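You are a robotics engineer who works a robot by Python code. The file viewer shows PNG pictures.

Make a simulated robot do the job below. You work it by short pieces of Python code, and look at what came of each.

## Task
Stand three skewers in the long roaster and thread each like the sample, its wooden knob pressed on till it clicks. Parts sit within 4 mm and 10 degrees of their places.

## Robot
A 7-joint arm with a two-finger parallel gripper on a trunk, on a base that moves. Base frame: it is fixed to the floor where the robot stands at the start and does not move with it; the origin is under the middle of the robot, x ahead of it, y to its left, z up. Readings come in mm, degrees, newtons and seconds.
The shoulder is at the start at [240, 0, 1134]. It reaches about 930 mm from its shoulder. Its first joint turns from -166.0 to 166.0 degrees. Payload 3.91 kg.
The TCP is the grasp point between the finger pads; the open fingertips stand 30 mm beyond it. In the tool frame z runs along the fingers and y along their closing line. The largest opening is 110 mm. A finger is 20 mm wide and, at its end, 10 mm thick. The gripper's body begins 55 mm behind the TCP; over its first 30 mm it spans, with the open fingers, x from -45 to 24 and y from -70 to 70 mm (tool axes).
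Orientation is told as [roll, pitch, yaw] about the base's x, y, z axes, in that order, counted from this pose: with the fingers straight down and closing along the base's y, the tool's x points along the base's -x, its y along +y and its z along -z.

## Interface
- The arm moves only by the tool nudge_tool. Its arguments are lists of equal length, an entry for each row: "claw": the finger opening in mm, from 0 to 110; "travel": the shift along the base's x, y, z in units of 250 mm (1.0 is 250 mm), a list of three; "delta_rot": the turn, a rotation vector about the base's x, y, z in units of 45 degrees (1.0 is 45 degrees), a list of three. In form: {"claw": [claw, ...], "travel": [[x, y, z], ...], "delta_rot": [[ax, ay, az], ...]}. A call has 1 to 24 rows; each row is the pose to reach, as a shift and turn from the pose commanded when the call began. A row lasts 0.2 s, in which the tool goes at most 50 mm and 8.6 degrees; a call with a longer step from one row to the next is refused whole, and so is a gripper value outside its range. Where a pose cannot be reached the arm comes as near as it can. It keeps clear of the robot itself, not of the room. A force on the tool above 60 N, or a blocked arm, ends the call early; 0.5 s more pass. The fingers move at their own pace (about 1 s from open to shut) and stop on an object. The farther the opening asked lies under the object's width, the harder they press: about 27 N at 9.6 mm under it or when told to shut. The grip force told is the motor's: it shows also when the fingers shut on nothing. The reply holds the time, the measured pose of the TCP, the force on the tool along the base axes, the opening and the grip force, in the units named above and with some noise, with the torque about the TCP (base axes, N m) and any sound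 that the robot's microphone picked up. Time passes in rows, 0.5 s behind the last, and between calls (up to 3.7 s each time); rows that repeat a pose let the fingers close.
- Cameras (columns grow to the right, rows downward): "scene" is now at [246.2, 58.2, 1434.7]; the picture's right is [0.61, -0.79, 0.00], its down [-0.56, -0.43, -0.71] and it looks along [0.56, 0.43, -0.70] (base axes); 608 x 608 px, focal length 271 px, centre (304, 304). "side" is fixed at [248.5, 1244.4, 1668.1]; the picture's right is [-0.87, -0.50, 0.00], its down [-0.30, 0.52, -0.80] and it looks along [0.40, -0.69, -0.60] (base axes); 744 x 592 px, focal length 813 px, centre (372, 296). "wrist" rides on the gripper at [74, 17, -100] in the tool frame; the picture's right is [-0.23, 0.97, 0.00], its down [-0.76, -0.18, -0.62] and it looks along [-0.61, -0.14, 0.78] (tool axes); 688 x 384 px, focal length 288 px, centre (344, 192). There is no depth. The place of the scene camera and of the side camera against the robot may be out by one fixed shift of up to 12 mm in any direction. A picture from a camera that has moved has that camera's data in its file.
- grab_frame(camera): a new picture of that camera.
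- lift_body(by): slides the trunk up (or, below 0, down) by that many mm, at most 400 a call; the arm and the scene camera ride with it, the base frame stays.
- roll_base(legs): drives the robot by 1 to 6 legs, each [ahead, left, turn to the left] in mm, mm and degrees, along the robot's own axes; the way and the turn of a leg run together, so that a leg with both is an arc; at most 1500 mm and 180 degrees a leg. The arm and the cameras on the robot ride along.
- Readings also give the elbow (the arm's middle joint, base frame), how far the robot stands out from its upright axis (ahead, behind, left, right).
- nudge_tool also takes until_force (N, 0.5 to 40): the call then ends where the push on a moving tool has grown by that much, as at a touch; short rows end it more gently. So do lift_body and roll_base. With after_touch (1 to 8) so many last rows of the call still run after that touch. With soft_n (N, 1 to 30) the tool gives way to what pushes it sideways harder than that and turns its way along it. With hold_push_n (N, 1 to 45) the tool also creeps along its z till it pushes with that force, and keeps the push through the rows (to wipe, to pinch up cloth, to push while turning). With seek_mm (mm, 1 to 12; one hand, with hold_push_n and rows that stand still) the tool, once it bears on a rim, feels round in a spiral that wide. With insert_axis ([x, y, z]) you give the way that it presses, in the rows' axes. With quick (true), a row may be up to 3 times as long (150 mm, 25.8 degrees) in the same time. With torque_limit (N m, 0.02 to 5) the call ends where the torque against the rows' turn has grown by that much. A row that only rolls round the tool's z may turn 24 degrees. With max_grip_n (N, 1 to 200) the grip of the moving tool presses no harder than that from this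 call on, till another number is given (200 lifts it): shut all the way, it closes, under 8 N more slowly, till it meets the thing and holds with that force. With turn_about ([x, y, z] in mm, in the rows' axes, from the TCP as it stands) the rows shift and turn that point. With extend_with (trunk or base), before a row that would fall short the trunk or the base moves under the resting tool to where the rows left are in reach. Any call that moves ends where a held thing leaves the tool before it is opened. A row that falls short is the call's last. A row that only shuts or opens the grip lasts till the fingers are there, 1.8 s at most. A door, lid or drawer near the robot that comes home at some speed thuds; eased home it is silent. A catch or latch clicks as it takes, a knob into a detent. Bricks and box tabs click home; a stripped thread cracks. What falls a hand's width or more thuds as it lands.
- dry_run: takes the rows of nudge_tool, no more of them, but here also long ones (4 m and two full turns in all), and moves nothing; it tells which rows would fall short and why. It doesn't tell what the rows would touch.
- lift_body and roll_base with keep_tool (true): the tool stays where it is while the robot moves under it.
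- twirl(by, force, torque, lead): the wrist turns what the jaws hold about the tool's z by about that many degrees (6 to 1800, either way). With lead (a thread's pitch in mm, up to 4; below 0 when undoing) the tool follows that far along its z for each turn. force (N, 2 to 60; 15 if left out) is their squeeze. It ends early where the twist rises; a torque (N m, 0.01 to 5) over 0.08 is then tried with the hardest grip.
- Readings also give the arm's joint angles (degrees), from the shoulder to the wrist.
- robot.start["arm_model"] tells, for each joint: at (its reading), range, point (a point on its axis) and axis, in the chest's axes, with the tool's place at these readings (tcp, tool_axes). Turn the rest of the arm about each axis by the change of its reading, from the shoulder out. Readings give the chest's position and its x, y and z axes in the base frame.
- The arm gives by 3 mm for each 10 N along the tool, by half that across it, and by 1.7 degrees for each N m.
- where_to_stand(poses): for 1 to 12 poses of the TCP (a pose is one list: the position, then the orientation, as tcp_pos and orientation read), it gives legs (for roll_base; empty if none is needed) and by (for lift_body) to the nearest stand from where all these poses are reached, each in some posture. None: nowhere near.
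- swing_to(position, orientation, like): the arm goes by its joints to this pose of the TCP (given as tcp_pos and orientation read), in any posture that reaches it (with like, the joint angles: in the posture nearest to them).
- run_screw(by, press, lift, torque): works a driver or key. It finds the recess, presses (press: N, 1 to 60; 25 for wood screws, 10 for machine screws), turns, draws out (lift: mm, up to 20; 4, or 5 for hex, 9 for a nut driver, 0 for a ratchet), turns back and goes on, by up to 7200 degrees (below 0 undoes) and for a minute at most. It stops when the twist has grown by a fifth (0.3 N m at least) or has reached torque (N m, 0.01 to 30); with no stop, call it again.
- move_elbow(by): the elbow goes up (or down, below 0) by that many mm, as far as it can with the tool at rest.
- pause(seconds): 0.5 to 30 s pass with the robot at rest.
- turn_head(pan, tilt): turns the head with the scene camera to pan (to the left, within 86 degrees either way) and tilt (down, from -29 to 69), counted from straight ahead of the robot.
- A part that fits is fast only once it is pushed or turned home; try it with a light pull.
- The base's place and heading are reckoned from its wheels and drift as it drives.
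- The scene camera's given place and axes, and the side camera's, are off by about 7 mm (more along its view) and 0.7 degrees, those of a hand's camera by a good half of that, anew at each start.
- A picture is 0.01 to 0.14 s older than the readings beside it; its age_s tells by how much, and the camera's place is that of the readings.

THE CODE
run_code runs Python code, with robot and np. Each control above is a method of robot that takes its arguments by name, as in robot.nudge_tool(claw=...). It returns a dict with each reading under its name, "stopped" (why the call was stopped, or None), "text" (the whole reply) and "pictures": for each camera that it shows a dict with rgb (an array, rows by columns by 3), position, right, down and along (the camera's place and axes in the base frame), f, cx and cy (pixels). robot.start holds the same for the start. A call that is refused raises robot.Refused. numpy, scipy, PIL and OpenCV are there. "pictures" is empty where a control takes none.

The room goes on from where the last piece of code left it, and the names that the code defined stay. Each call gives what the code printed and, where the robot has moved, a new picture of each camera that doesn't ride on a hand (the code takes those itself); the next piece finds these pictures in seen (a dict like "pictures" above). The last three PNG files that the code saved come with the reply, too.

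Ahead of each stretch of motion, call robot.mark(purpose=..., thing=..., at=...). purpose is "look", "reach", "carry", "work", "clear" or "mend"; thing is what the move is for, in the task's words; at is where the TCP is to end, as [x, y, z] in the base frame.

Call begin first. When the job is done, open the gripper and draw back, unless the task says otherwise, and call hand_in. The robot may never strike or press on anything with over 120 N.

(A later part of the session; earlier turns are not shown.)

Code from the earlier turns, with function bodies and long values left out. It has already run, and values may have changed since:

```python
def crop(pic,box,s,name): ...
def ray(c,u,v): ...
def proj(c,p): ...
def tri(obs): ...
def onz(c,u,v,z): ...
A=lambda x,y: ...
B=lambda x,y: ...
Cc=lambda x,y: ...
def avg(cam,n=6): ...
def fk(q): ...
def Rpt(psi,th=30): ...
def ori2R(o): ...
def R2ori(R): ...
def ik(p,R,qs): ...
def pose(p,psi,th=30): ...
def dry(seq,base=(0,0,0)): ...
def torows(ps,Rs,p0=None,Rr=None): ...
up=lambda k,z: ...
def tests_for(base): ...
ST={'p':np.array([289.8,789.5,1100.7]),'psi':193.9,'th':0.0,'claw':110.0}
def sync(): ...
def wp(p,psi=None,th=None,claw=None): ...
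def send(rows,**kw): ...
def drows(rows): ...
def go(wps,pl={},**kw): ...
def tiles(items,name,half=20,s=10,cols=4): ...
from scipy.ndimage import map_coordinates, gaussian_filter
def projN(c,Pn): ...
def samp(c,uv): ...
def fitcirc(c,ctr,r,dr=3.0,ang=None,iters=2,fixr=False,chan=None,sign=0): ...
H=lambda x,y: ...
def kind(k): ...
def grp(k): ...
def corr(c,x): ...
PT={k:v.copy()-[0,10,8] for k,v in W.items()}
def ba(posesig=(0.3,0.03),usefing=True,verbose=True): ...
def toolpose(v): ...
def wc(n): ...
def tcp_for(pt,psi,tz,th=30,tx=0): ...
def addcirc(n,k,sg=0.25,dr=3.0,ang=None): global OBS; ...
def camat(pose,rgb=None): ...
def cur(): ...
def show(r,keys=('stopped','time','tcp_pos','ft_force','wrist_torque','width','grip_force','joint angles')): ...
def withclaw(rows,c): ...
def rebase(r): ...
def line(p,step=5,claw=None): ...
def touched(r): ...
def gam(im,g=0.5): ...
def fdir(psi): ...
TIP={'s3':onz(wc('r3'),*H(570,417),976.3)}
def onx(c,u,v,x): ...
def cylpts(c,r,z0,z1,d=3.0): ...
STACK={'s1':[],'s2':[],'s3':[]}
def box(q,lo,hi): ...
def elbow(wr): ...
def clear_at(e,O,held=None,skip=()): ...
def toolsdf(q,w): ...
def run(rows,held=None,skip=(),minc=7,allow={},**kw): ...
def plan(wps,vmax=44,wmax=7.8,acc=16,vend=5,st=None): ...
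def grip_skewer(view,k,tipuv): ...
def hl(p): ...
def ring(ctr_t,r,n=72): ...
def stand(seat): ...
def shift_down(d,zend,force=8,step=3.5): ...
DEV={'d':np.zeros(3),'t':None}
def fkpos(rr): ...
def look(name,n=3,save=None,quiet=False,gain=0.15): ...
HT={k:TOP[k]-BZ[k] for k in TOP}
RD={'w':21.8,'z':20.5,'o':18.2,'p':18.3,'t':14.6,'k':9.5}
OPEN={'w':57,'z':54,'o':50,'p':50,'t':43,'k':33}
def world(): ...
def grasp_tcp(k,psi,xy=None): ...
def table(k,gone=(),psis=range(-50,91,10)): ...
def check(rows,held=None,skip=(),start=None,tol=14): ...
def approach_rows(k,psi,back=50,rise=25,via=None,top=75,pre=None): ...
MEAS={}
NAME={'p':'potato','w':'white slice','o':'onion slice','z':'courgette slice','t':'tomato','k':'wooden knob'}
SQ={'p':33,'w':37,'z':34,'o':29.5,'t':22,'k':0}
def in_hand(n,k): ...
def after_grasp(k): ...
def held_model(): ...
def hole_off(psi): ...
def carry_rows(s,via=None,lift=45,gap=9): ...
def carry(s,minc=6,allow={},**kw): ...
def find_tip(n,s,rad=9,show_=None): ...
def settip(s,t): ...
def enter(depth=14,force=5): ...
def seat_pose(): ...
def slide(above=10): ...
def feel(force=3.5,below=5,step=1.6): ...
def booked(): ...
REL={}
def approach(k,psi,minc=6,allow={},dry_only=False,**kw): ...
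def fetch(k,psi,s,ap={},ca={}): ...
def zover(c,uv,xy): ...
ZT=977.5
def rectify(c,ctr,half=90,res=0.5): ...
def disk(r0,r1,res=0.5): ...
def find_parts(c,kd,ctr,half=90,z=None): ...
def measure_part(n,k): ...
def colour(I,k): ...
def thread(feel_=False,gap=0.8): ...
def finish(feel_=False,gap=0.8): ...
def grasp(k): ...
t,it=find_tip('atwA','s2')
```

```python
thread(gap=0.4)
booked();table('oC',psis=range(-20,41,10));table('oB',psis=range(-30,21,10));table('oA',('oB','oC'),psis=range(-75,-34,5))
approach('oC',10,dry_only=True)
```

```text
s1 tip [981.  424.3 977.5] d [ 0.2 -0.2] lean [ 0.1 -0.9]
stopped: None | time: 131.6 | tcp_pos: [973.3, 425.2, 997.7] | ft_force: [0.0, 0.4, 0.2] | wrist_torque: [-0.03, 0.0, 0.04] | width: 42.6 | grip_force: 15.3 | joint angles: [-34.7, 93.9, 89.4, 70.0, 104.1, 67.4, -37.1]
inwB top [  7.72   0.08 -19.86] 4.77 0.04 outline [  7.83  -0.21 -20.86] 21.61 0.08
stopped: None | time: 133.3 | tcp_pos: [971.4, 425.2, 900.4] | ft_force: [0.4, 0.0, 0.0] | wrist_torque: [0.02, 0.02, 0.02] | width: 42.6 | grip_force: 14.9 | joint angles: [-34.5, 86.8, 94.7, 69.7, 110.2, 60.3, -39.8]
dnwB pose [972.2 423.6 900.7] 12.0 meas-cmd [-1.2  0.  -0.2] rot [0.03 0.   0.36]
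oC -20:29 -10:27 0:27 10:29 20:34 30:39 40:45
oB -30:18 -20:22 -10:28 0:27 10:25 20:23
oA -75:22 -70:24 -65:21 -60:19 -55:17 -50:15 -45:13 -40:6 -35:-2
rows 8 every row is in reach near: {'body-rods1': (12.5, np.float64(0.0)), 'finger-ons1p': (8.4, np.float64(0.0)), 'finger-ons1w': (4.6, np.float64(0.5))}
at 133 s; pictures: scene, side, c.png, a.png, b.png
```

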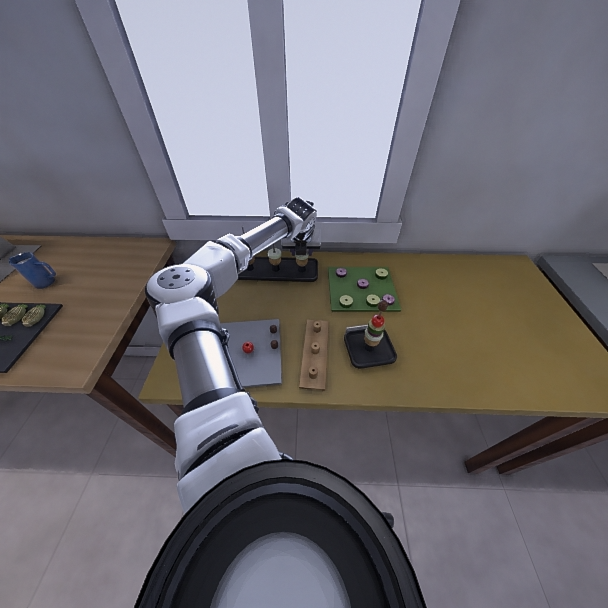

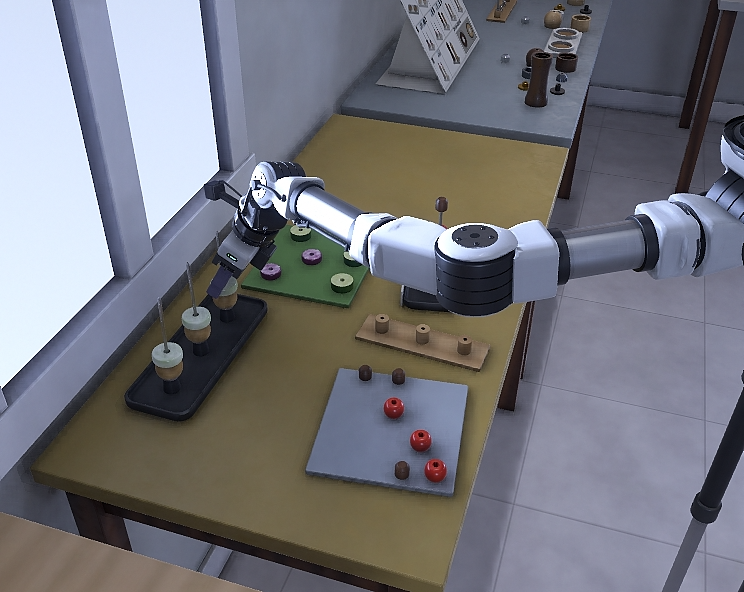

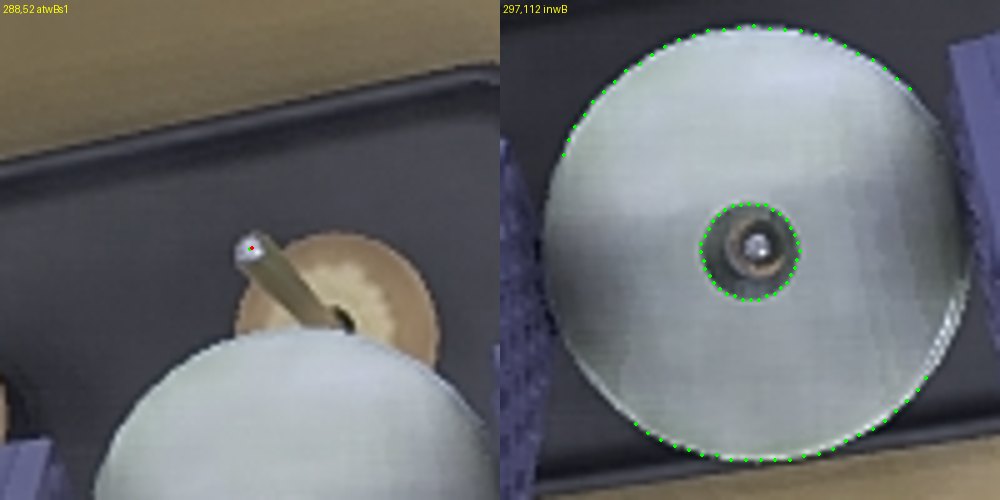

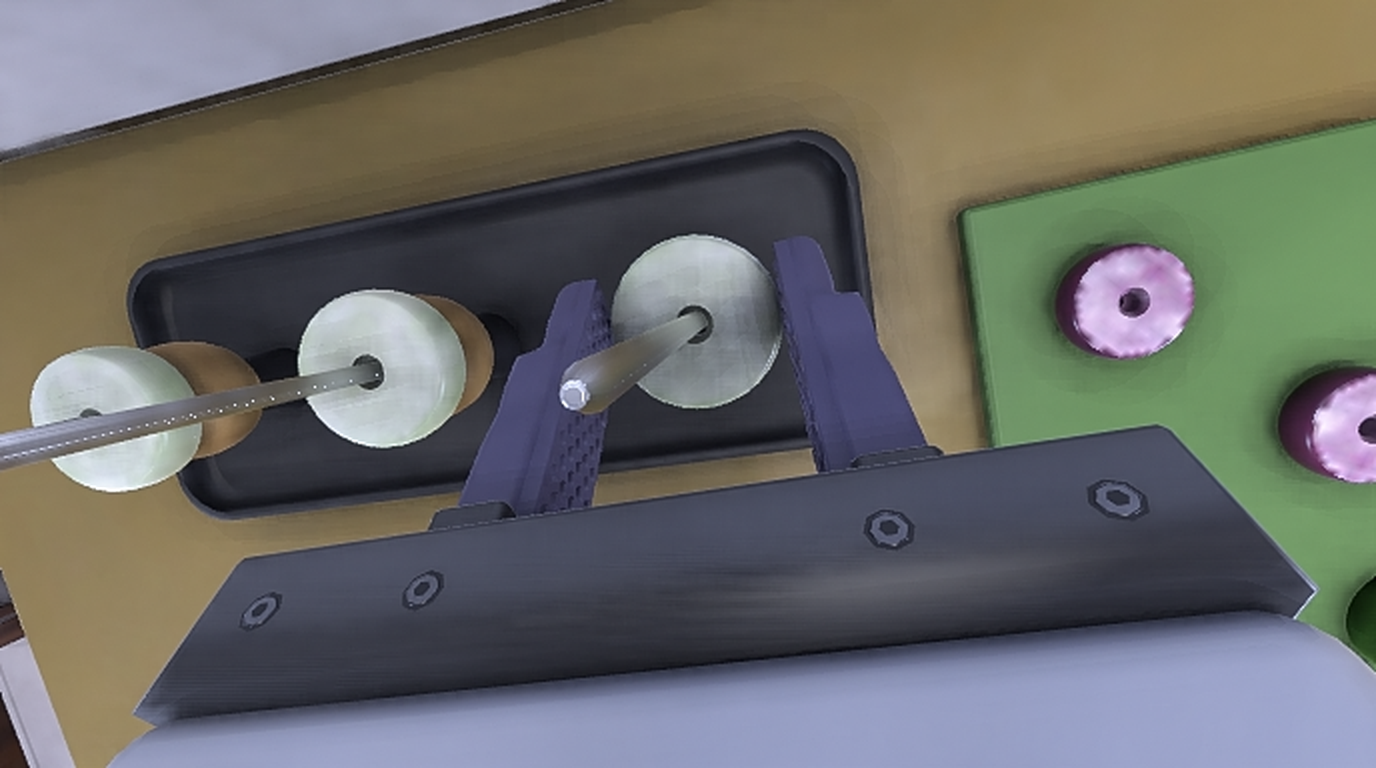

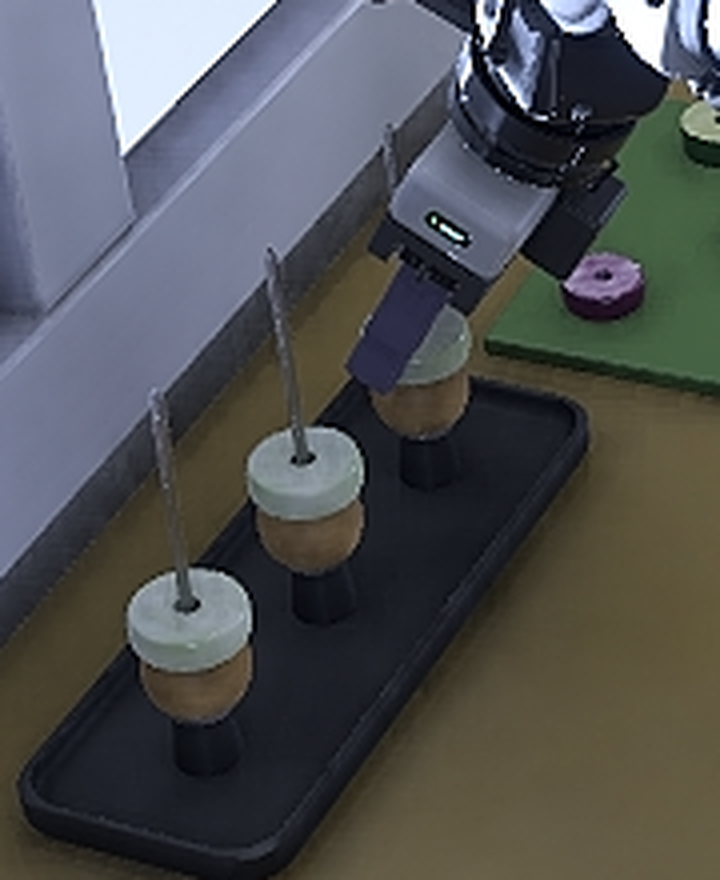

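```python
def grasp(k):
    psi=ST['psi'];g=grasp_tcp(k,psi,MEAS[k]);cmd=g-0.5*DEV['d']
    robot.mark(purpose='reach',thing=NAME[k[0]],at=g.round().tolist())
    rows=plan([wp(cmd+[0,0,8],claw=OPEN[k[0]]),wp(cmd)],vmax=5,wmax=1,acc=3,vend=0.8);w=check(rows,skip=(k,));print('near',{f'{a}-{b}':v[0] for (a,b),v in w.items()})
    assert all(v[0]>3 for v in w.values()),w
    r=send(withclaw(rows,SQ[k[0]]),until_force=7);show(r)
    if r['stopped']:
        z=(r['tcp_pos'][2]+fkpos(r)[2])/2
        if 'row %d:'%(len(rows)+1) not in r['stopped']: ST['p'][2]=z;sync()
        if abs(z-cmd[2])>3.5:
            ST['claw']=OPEN[k[0]];look('stop'+k,save='a.png');raise RuntimeError('touched on the way down')
        if r['grip_force']<7:
            e=cur();e[2]+=0.8;r=send([e]);show(r)
    assert r['grip_force']>7 and np.linalg.norm(r['ft_force'])<8,'odd grip'
    return after_grasp(k)
HT['p']-=0.5
settip('s1',onz(wc('dnwB'),*H(574,394),ZT));settip('s2',onz(wc('atwB'),*H(387,259),ZT));print(TIP)
fetch('oC',8,'s1',ap=dict(top=65))
```

```text
{'s3': array([946.44623189, 601.35719958, 977.5       ]), 's2': array([963.91063582, 513.33753806, 977.5       ]), 's1': array([980.13874852, 425.12762559, 977.5       ])}
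rows 8 every row is in reach near: {'body-rods1': (12.0, np.float64(0.0)), 'finger-ons1p': (8.6, np.float64(0.0)), 'finger-ons1w': (4.5, np.float64(0.5))}
stopped: None | time: 136.0 | tcp_pos: [979.8, 290.7, 867.0] | ft_force: [0.6, 0.4, -0.6] | wrist_torque: [-0.03, -0.03, 0.04] | width: 49.6 | grip_force: 0.0 | joint angles: [-23.9, 84.6, 97.1, 71.7, 116.0, 60.9, -50.4]
preoC pose [980.1 290.3 866.7] 8.0 meas-cmd [-0.3  0.8  0.4] rot [0.15 0.06 0.54]
oC seen at [987.5 291.4 822.1] d [-0.3  0.8] r 4.73 rms 0.05 score 0.58
near {}
stopped: None | time: 138.2 | tcp_pos: [980.6, 291.4, 842.8] | ft_force: [-0.7, 0.1, -0.5] | wrist_torque: [0.03, -0.01, -0.02] | width: 36.6 | grip_force: 18.4 | joint angles: [-23.4, 82.8, 98.2, 70.5, 117.4, 59.1, -50.8]
gotoC pose [980.3 289.9 842.9] 8.0 meas-cmd [ 0.2 -0.3  0.8] rot [0.13 0.02 0.56]
gotoC top [  7.43   0.04 -20.78] 4.75 0.04 outline [  6.68   0.12 -24.78] 18.34 0.13
rows 10 near: {'held-rods1': 13.4}
stopped: None | time: 140.6 | tcp_pos: [944.4, 416.7, 1019.0] | ft_force: [-0.2, -0.6, -1.1] | wrist_torque: [-0.03, -0.02, 0.0] | width: 36.6 | grip_force: 18.5 | joint angles: [-39.0, 95.6, 87.8, 78.6, 104.2, 69.9, -41.0]
atoC pose [ 944.5  416.1 1019.1] 12.0 meas-cmd [-0.6 -1.8 -0.5] rot [ 0.05 -0.18  0.26]
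atoC top [  7.44   0.04 -20.78] 4.75 0.05 outline [  7.5    0.06 -24.78] 18.76 0.07
s1 tip [982.4 421.9 977.5] d [ 2.3 -3.2] lean [ 1.5 -3.3]
at 141 s; pictures: scene, side, a.png, b.png, c.png
```

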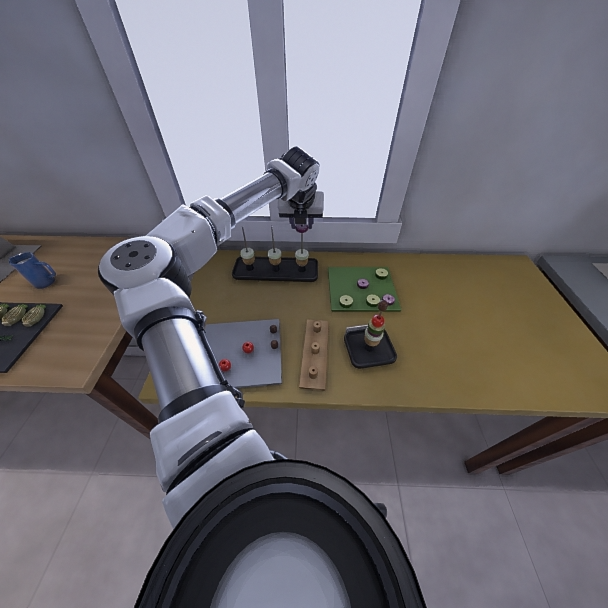

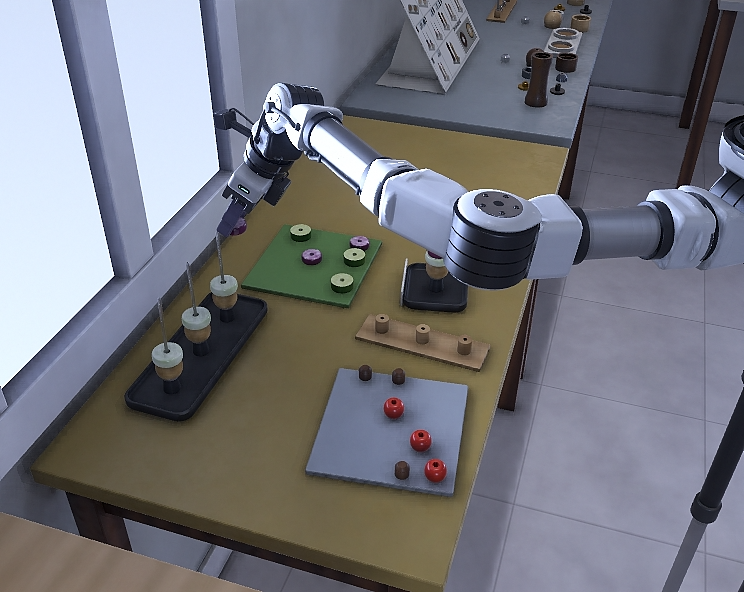

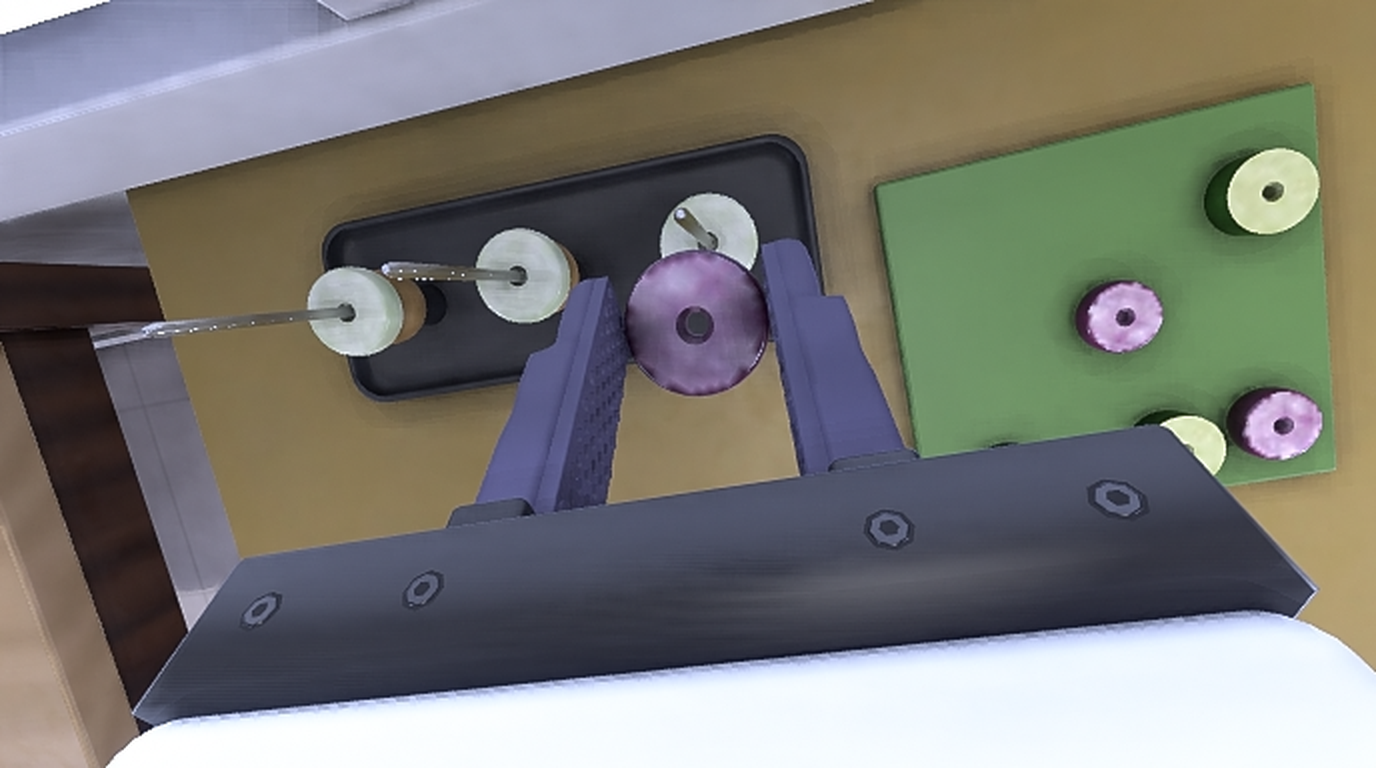

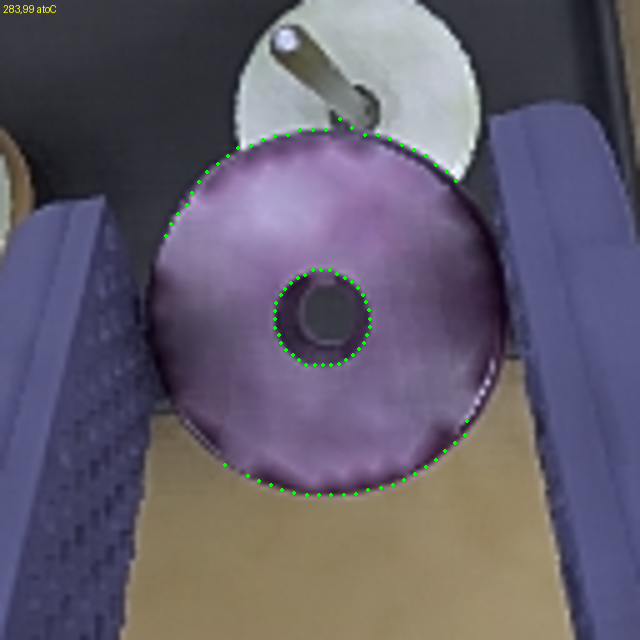

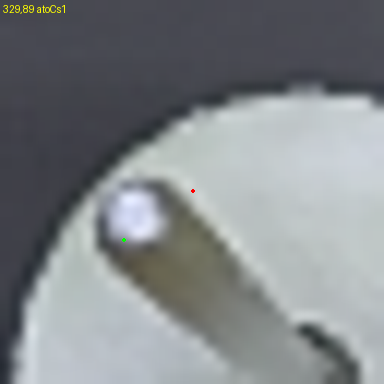

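```python
def find_tip(n,s,rad=12,at=None):
    c=wc(n);u=proj(c,TIP[s] if at is None else at);dep=(np.array(TIP[s])-c['position'])@c['along'];rp=1.35*c['f']/dep
    I=gaussian_filter(c['rgb'].astype(float),(0.5,0.5,0));g=I.min(-1)*np.clip(0.4+(I[...,2]-I[...,1]+1)/10,0.3,1)
    G=gaussian_filter(g,rp*0.6)-gaussian_filter(g,rp*1.6)
    yy,xx=np.mgrid[0:g.shape[0],0:g.shape[1]];m=np.hypot(xx+.5-u[0],yy+.5-u[1])<rad*rp/2.3
    j=np.unravel_index(np.where(m,G,-1e9).argmax(),g.shape);x,y=j[1]+.5,j[0]+.5
    for i in range(4):
        mm=np.hypot(xx+.5-x,yy+.5-y)<rp*1.3;w_=np.clip(g-0.5*(g[mm].max()+np.percentile(g[mm],10)),0,30)*mm
        x,y=((xx+.5)*w_).sum()/w_.sum(),((yy+.5)*w_).sum()/w_.sum()
    t=onz(c,x,y,ZT);print(s,'tip',t.round(1),'d',(t-TIP[s]).round(1)[:2],'lean',(t-PT['R'+s]).round(1)[:2],'score',round(G[j]))
    return t,(gam(c['rgb'],.8),(x,y),[u,(x,y,(255,0,0))],n+s)
tiles([find_tip(n,s_,at=np.r_[PT['R'+s_][:2],ZT])[1] for n,s_ in (('atoC','s1'),('atwB','s1'),('atwA','s2'),('atwC','s3'),('atpA','s3'),('atpC','s1'))],'c.png',half=14,s=9,cols=6)
```

```text
s1 tip [981.3 424.6 977.5] d [ 1.1 -0.5] lean [ 0.4 -0.6] score 75
s1 tip [980.9 424.3 977.5] d [ 0.8 -0.8] lean [-0.  -0.9] score 67
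s2 tip [966.  519.4 977.5] d [2.1 6.1] lean [1.9 5.5] score 77
s3 tip [946.3 599.9 977.5] d [-0.2 -1.5] lean [-0.7 -1.6] score 74
s3 tip [944.2 599.  977.5] d [-2.2 -2.3] lean [-2.8 -2.5] score 71
s1 tip [980.8 424.9 977.5] d [ 0.6 -0.2] lean [-0.1 -0.2] score 74
at 141 s; pictures: c.png
```

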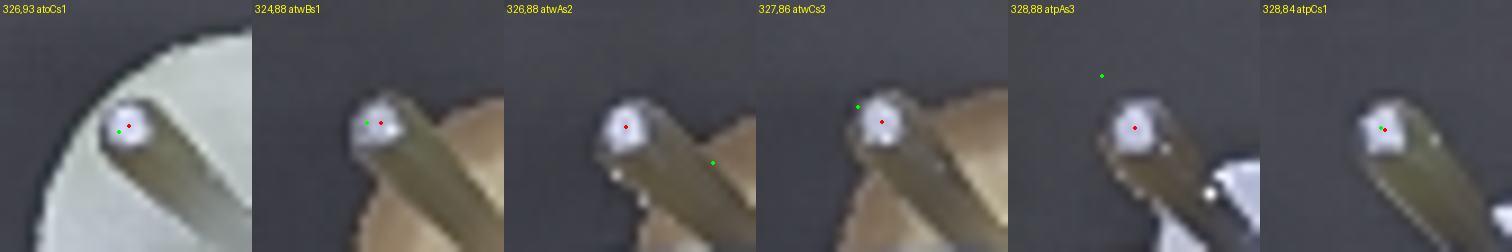

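```python
RD['o']=18.7;SQ['o']=30.5;OPEN['o']=51
thread(feel_=True)
booked();approach('oB',0,dry_only=True,top=65)
```

```text
s1 tip [981.3 424.6 977.5] d [ 1.1 -0.5] lean [ 0.4 -0.6] score 75
stopped: None | time: 143.2 | tcp_pos: [972.9, 423.3, 997.6] | ft_force: [-0.1, -0.3, -0.1] | wrist_torque: [0.04, 0.04, 0.0] | width: 36.6 | grip_force: 18.3 | joint angles: [-34.7, 93.6, 89.0, 70.1, 104.7, 67.5, -37.1]
inoC top [  7.44   0.04 -20.78] 4.75 0.04 outline [ 7.390e+00 -1.000e-02 -2.478e+01] 19.01 0.1
stopped: None | time: 144.7 | tcp_pos: [975.3, 424.6, 919.3] | ft_force: [-0.5, -0.6, -0.5] | wrist_torque: [0.02, 0.02, -0.01] | width: 36.6 | grip_force: 19.4 | joint angles: [-34.3, 87.8, 93.2, 69.4, 109.3, 61.7, -38.7]
stopped: stopped in row 7: the force on the tool changed by as much as was asked; the commanded pose now lies on the row's line, as far along as the tool got | time: 146.6 | tcp_pos: [972.7, 425.7, 914.8] | ft_force: [-1.3, 0.2, 1.6] | wrist_torque: [0.03, 0.0, -0.02] | width: 36.6 | grip_force: 18.4 | joint angles: [-34.5, 87.4, 93.5, 69.8, 109.8, 61.4, -39.1]
  >> ["stopped in row 7: the force on the tool changed by as much as was asked; the commanded pose now lies on the row's line, as far along as the tool got"]
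ended 1.0 above the reckoned seat
dnoC pose [972.9 424.2 914.1] 12.0 meas-cmd [-0.8  0.6 -0.2] rot [ 0.16 -0.25  0.29]
rows 9 every row is in reach near: {'body-rods1': (12.5, np.float64(0.0)), 'finger-ons1w': (3.7, np.float64(0.0)), 'finger-ons1o': (4.8, np.float64(0.5))}
at 147 s; pictures: scene, side, c.png, a.png, b.png
```

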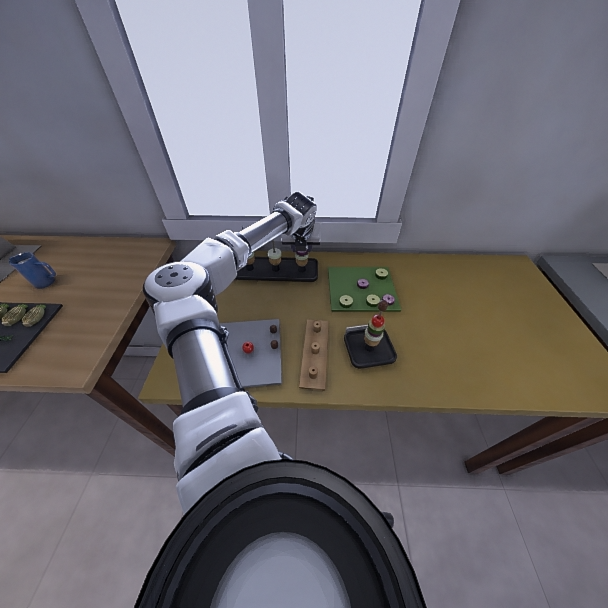

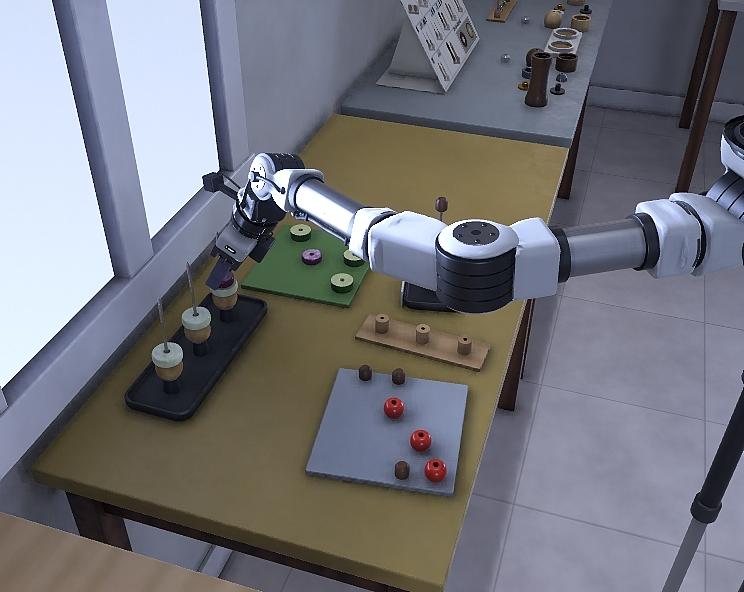

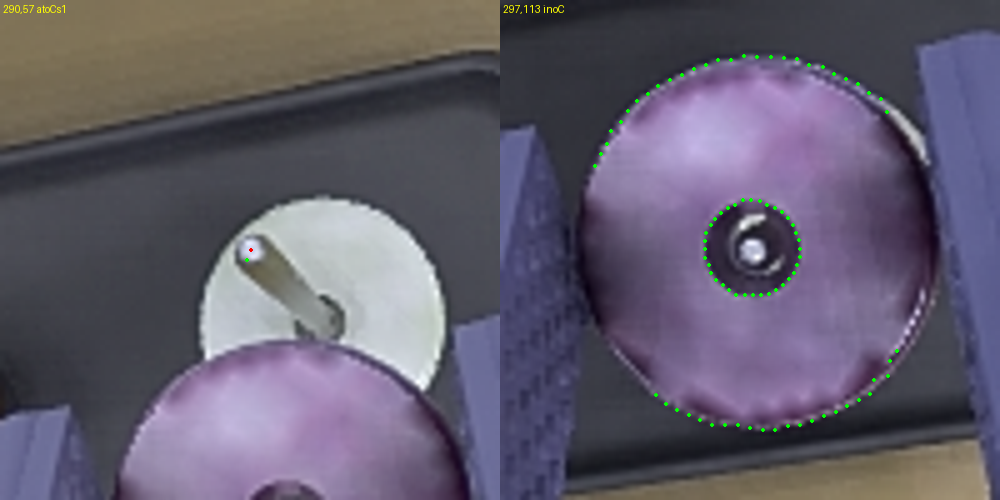

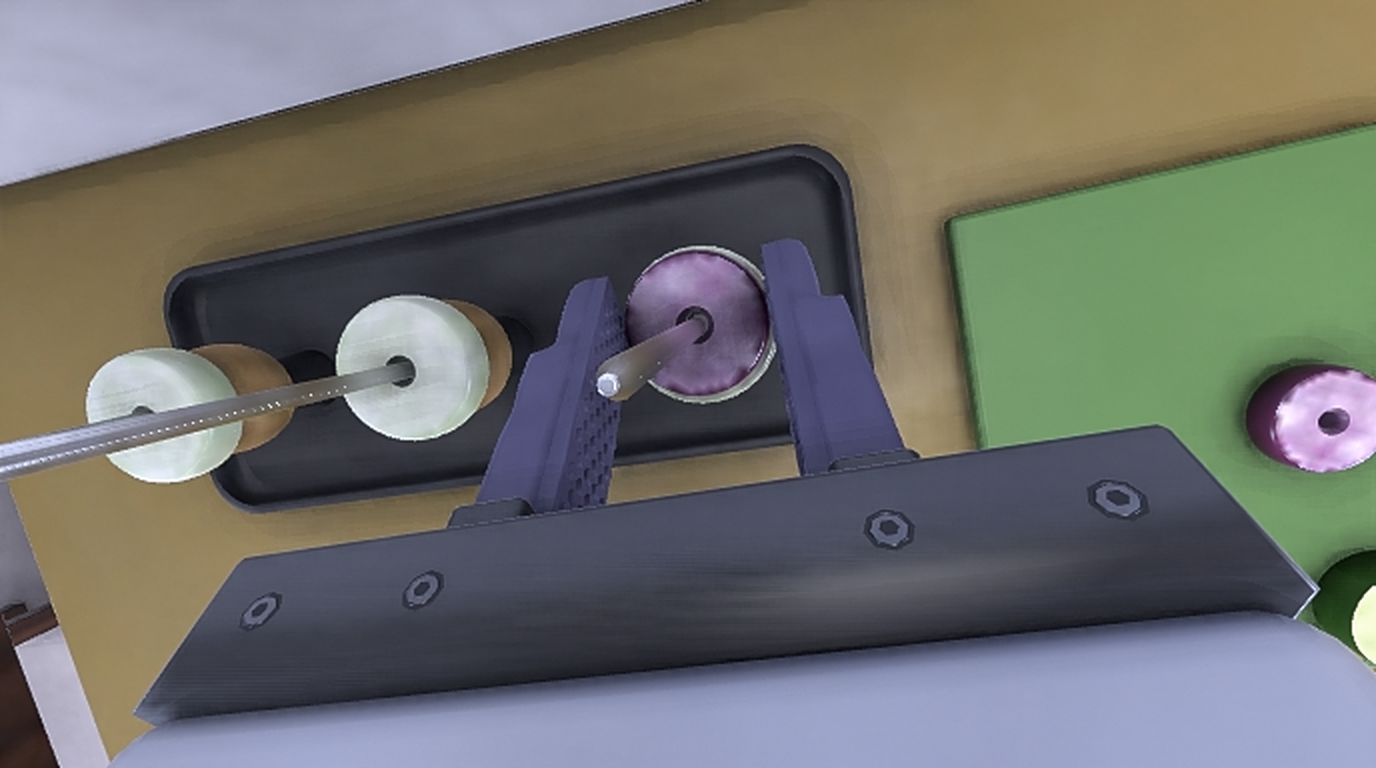

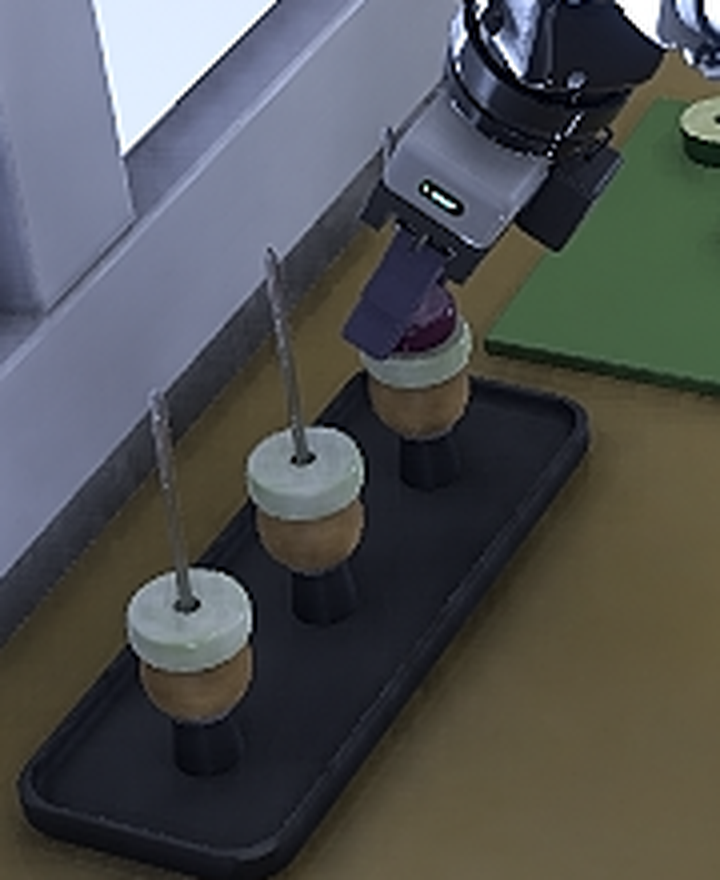

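```python
HT['w']+=0.6
settip('s1',onz(wc('dnoC'),*H(608,384),ZT))
fetch('oB',0,'s2',ap=dict(top=65))
```

```text
rows 9 every row is in reach near: {'body-rods1': (10.8, np.float64(0.0)), 'finger-ons1w': (3.2, np.float64(0.0)), 'finger-ons1o': (4.8, np.float64(0.5))}
Traceback (most recent call last):
  File "code68", line 4, in <module>
    fetch('oB',0,'s2',ap=dict(top=65))
    ~~~~~^^^^^^^^^^^^^^^^^^^^^^^^^^^^^
  File "code49", line 3, in fetch
    c=approach(k,psi,**ap)
  File "code48", line 14, in approach
    assert ok
           ^^
AssertionError
at 147 s; pictures: scene, side
```

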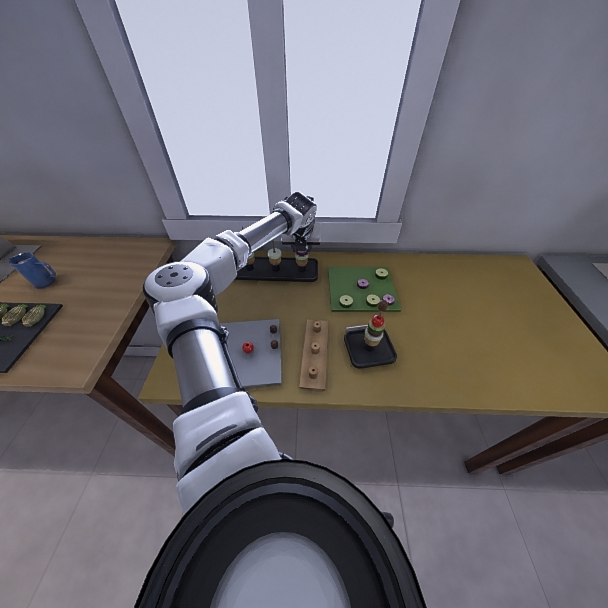

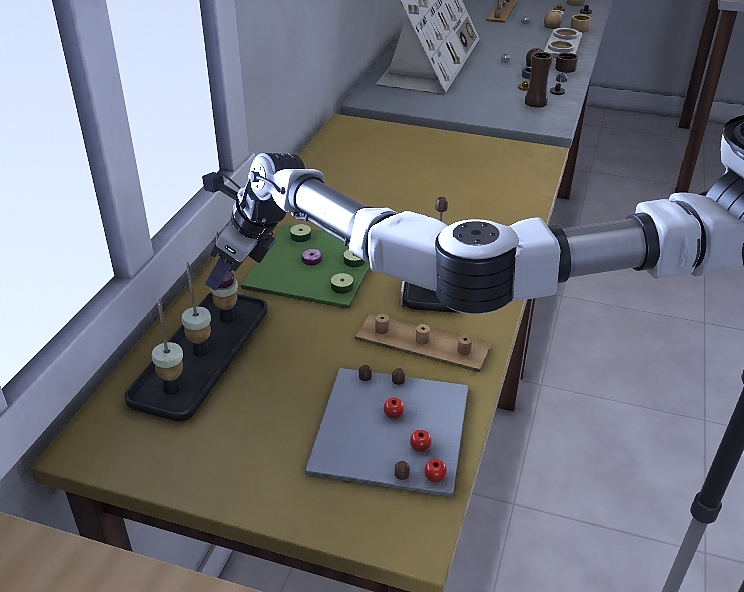

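```python
def approach(k,psi,minc=6,allow={},dry_only=False,**kw):
    booked();st0=dict(ST)
    if REL:
        e=cur();e[5]=REL['open'];ST['claw']=REL['open']
    rows,g=approach_rows(k,psi,**kw)
    own={('on'+s+q[0]):2.0 for s in STACK for q in STACK[s]};own.update({'knob'+s:2.5 for s in STACK});own.update(allow)
    w=check(rows);d=drows(rows);ST.update(st0);print('rows',len(rows),d[:150],'near:',{f'{a}-{b}':(v[0],float(v[1])) for (a,b),v in w.items()})
    ok=d.startswith('every') and len(rows)<=24 and all(v[0]>=(own.get(b,minc) if v[1]<3 else allow.get(b,minc)) for (a,b),v in w.items())
    if dry_only: return ok
    assert ok
    if REL:
        robot.mark(purpose='clear',thing=REL['name'],at=(ST['p']-25*fdir(ST['psi'])+[0,0,10]).round().tolist());r=send([e]);REL.clear()
        assert r['width']>e[5]-2,r['width']
    robot.mark(purpose='reach',thing=NAME[k[0]],at=g.round().tolist())
    r=send(rows);show(r);n='pre'+k;look(n,save='a.png');return measure_part(n,k)
fetch('oB',0,'s2',ap=dict(top=65))
```

```text
rows 9 every row is in reach near: {'body-rods1': (10.8, 0.0), 'finger-ons1w': (3.2, 0.0), 'finger-ons1o': (4.8, 0.5)}
stopped: None | time: 149.7 | tcp_pos: [940.8, 218.1, 864.3] | ft_force: [0.3, 0.6, -0.3] | wrist_torque: [0.0, 0.01, 0.0] | width: 50.8 | grip_force: 0.0 | joint angles: [-24.1, 84.4, 97.6, 82.8, 118.6, 61.9, -53.6]
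preoB pose [941.5 217.6 864.8] -2.7755575615628914e-17 meas-cmd [-1.4  3.3 -1.8] rot [-0.12 -0.13  0.44]
oB seen at [949.8 215.  822.1] d [-0.4  0.3] r 4.73 rms 0.06 score 0.56
near {}
stopped: None | time: 151.8 | tcp_pos: [943.5, 215.0, 842.2] | ft_force: [0.3, 0.7, -0.2] | wrist_torque: [0.01, -0.02, 0.02] | width: 35.7 | grip_force: 13.3 | joint angles: [-23.0, 82.6, 98.8, 81.2, 120.3, 60.4, -54.2]
gotoB pose [943.2 213.8 842.4] -2.7755575615628914e-17 meas-cmd [ 0.5 -0.1 -0.7] rot [-0.1  -0.15  0.41]
gotoB top [  6.29   0.   -20.28] 4.76 0.05 outline [  5.66  -0.23 -24.28] 18.46 0.09
rows 12 near: {'held-rods2': 13.5}
stopped: None | time: 154.6 | tcp_pos: [928.5, 504.6, 1018.9] | ft_force: [-0.1, -0.7, -0.6] | wrist_torque: [-0.01, -0.02, 0.03] | width: 35.7 | grip_force: 13.6 | joint angles: [-45.3, 94.5, 86.9, 75.2, 102.4, 68.4, -33.1]
atoB pose [ 928.5  503.8 1017.8] 14.0 meas-cmd [-1.2 -1.1 -1.5] rot [ 0.06 -0.18  0.44]
atoB top [ 6.310e+00 -1.000e-02 -2.028e+01] 4.77 0.06 outline [  6.36   0.09 -24.28] 18.87 0.08
s2 tip [963.5 513.7 977.5] d [-0.4  0.4] lean [-0.6 -0.2] score 57
at 155 s; pictures: scene, side, a.png, b.png, c.png
```

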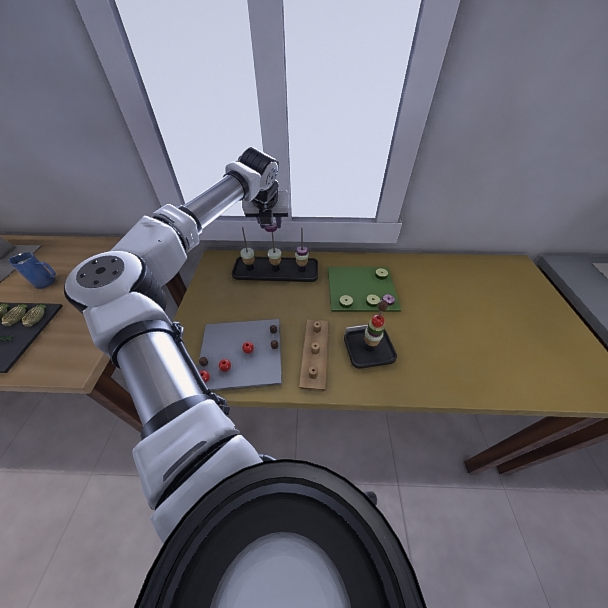

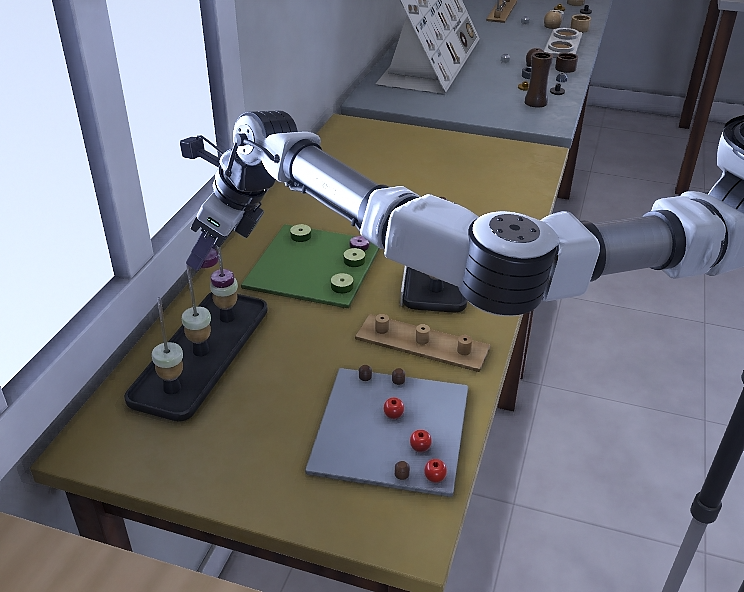

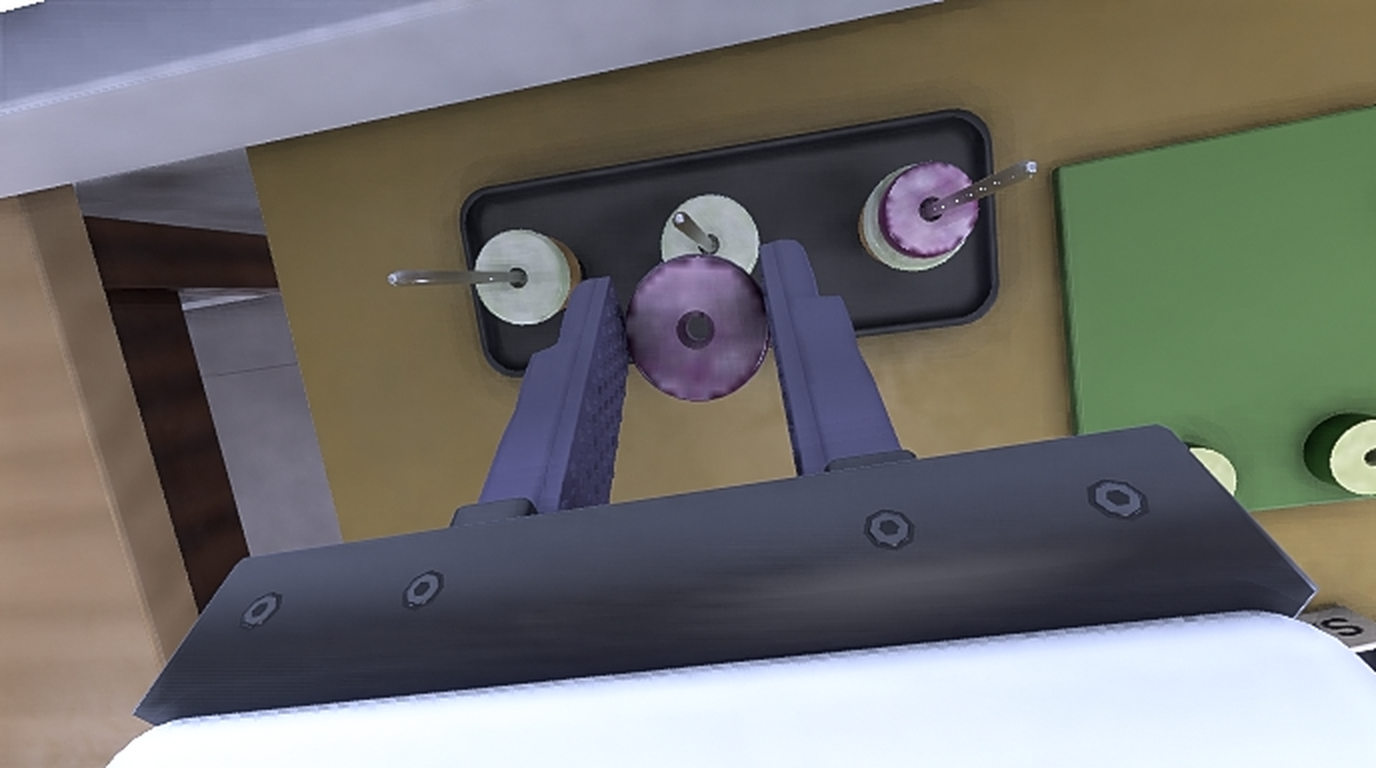

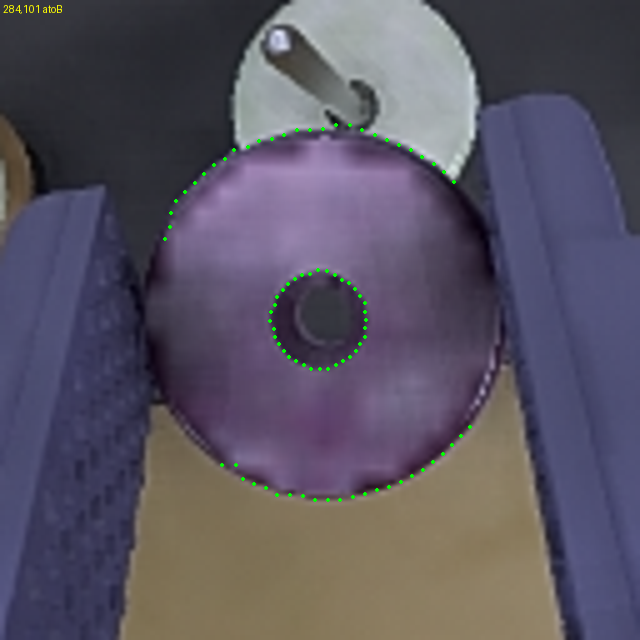

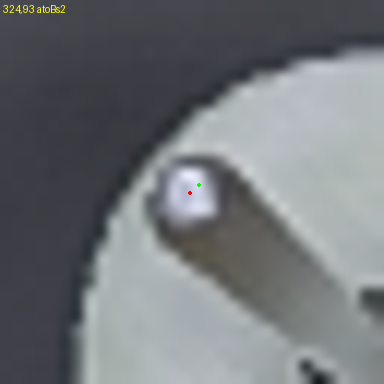

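```python
settip('s3',onz(wc('atoB'),*H(393,279),ZT))
thread(gap=1.0)
booked();approach('oA',-58,dry_only=True,back=60,rise=30,top=70)
rows,g=approach_rows('oA',-58,back=60,rise=30,top=70);print(check(rows,tol=45));print(drows(np.vstack([rows,np.r_[g,-58,30,50]])))
```

```text
s2 tip [963.5 513.7 977.5] d [-0.4  0.4] lean [-0.6 -0.2] score 57
stopped: None | time: 157.3 | tcp_pos: [957.3, 515.5, 997.7] | ft_force: [0.3, -0.2, 0.5] | wrist_torque: [-0.01, 0.03, 0.01] | width: 35.7 | grip_force: 13.4 | joint angles: [-40.5, 92.6, 87.8, 66.1, 102.6, 66.1, -28.8]
inoB top [ 6.300e+00 -1.000e-02 -2.028e+01] 4.76 0.06 outline [  6.22  -0.03 -24.28] 19.06 0.1
stopped: None | time: 158.9 | tcp_pos: [957.1, 512.2, 913.0] | ft_force: [0.1, 0.0, 0.0] | wrist_torque: [-0.01, 0.0, 0.03] | width: 35.7 | grip_force: 13.2 | joint angles: [-40.5, 86.5, 92.1, 66.3, 107.4, 59.9, -30.9]
dnoB pose [957.2 511.8 913.3] 14.0 meas-cmd [-0.9 -0.6 -1.2] rot [ 0.1  -0.22  0.49]
rows 16 every row is in reach near: {'body-rods2': (10.6, 0.0), 'finger-ons2w': (3.5, 0.0), 'finger-ons2o': (4.6, 1.0)}
{('body', 'rods3'): (19.6, np.float64(0.0)), ('body', 'rods2'): (10.6, np.float64(0.0)), ('body', 'rods1'): (17.8, np.float64(0.0)), ('finger', 'ons1w'): (38.8, np.float64(2.5)), ('finger', 'ons1o'): (35.8, np.float64(3.5)), ('finger', 'ons2p'): (17.9, np.float64(0.0)), ('finger', 'ons2w'): (2.6, np.float64(0.0)), ('finger', 'ons2o'): (-5.0, np.float64(0.0)), ('finger', 'ons3w'): (40.2, np.float64(0.0)), ('finger', 'rods2'): (12.0, np.float64(1.0)), ('body', 'sample'): (36.9, np.float64(16.0)), ('finger', 'oA'): (14.9, np.float64(16.0)), ('finger', 'zB'): (30.2, np.float64(16.0)), ('finger', 'rods1'): (43.7, np.float64(4.0))}
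every row is in reach
at 159 s; pictures: scene, side, c.png, a.png, b.png
```

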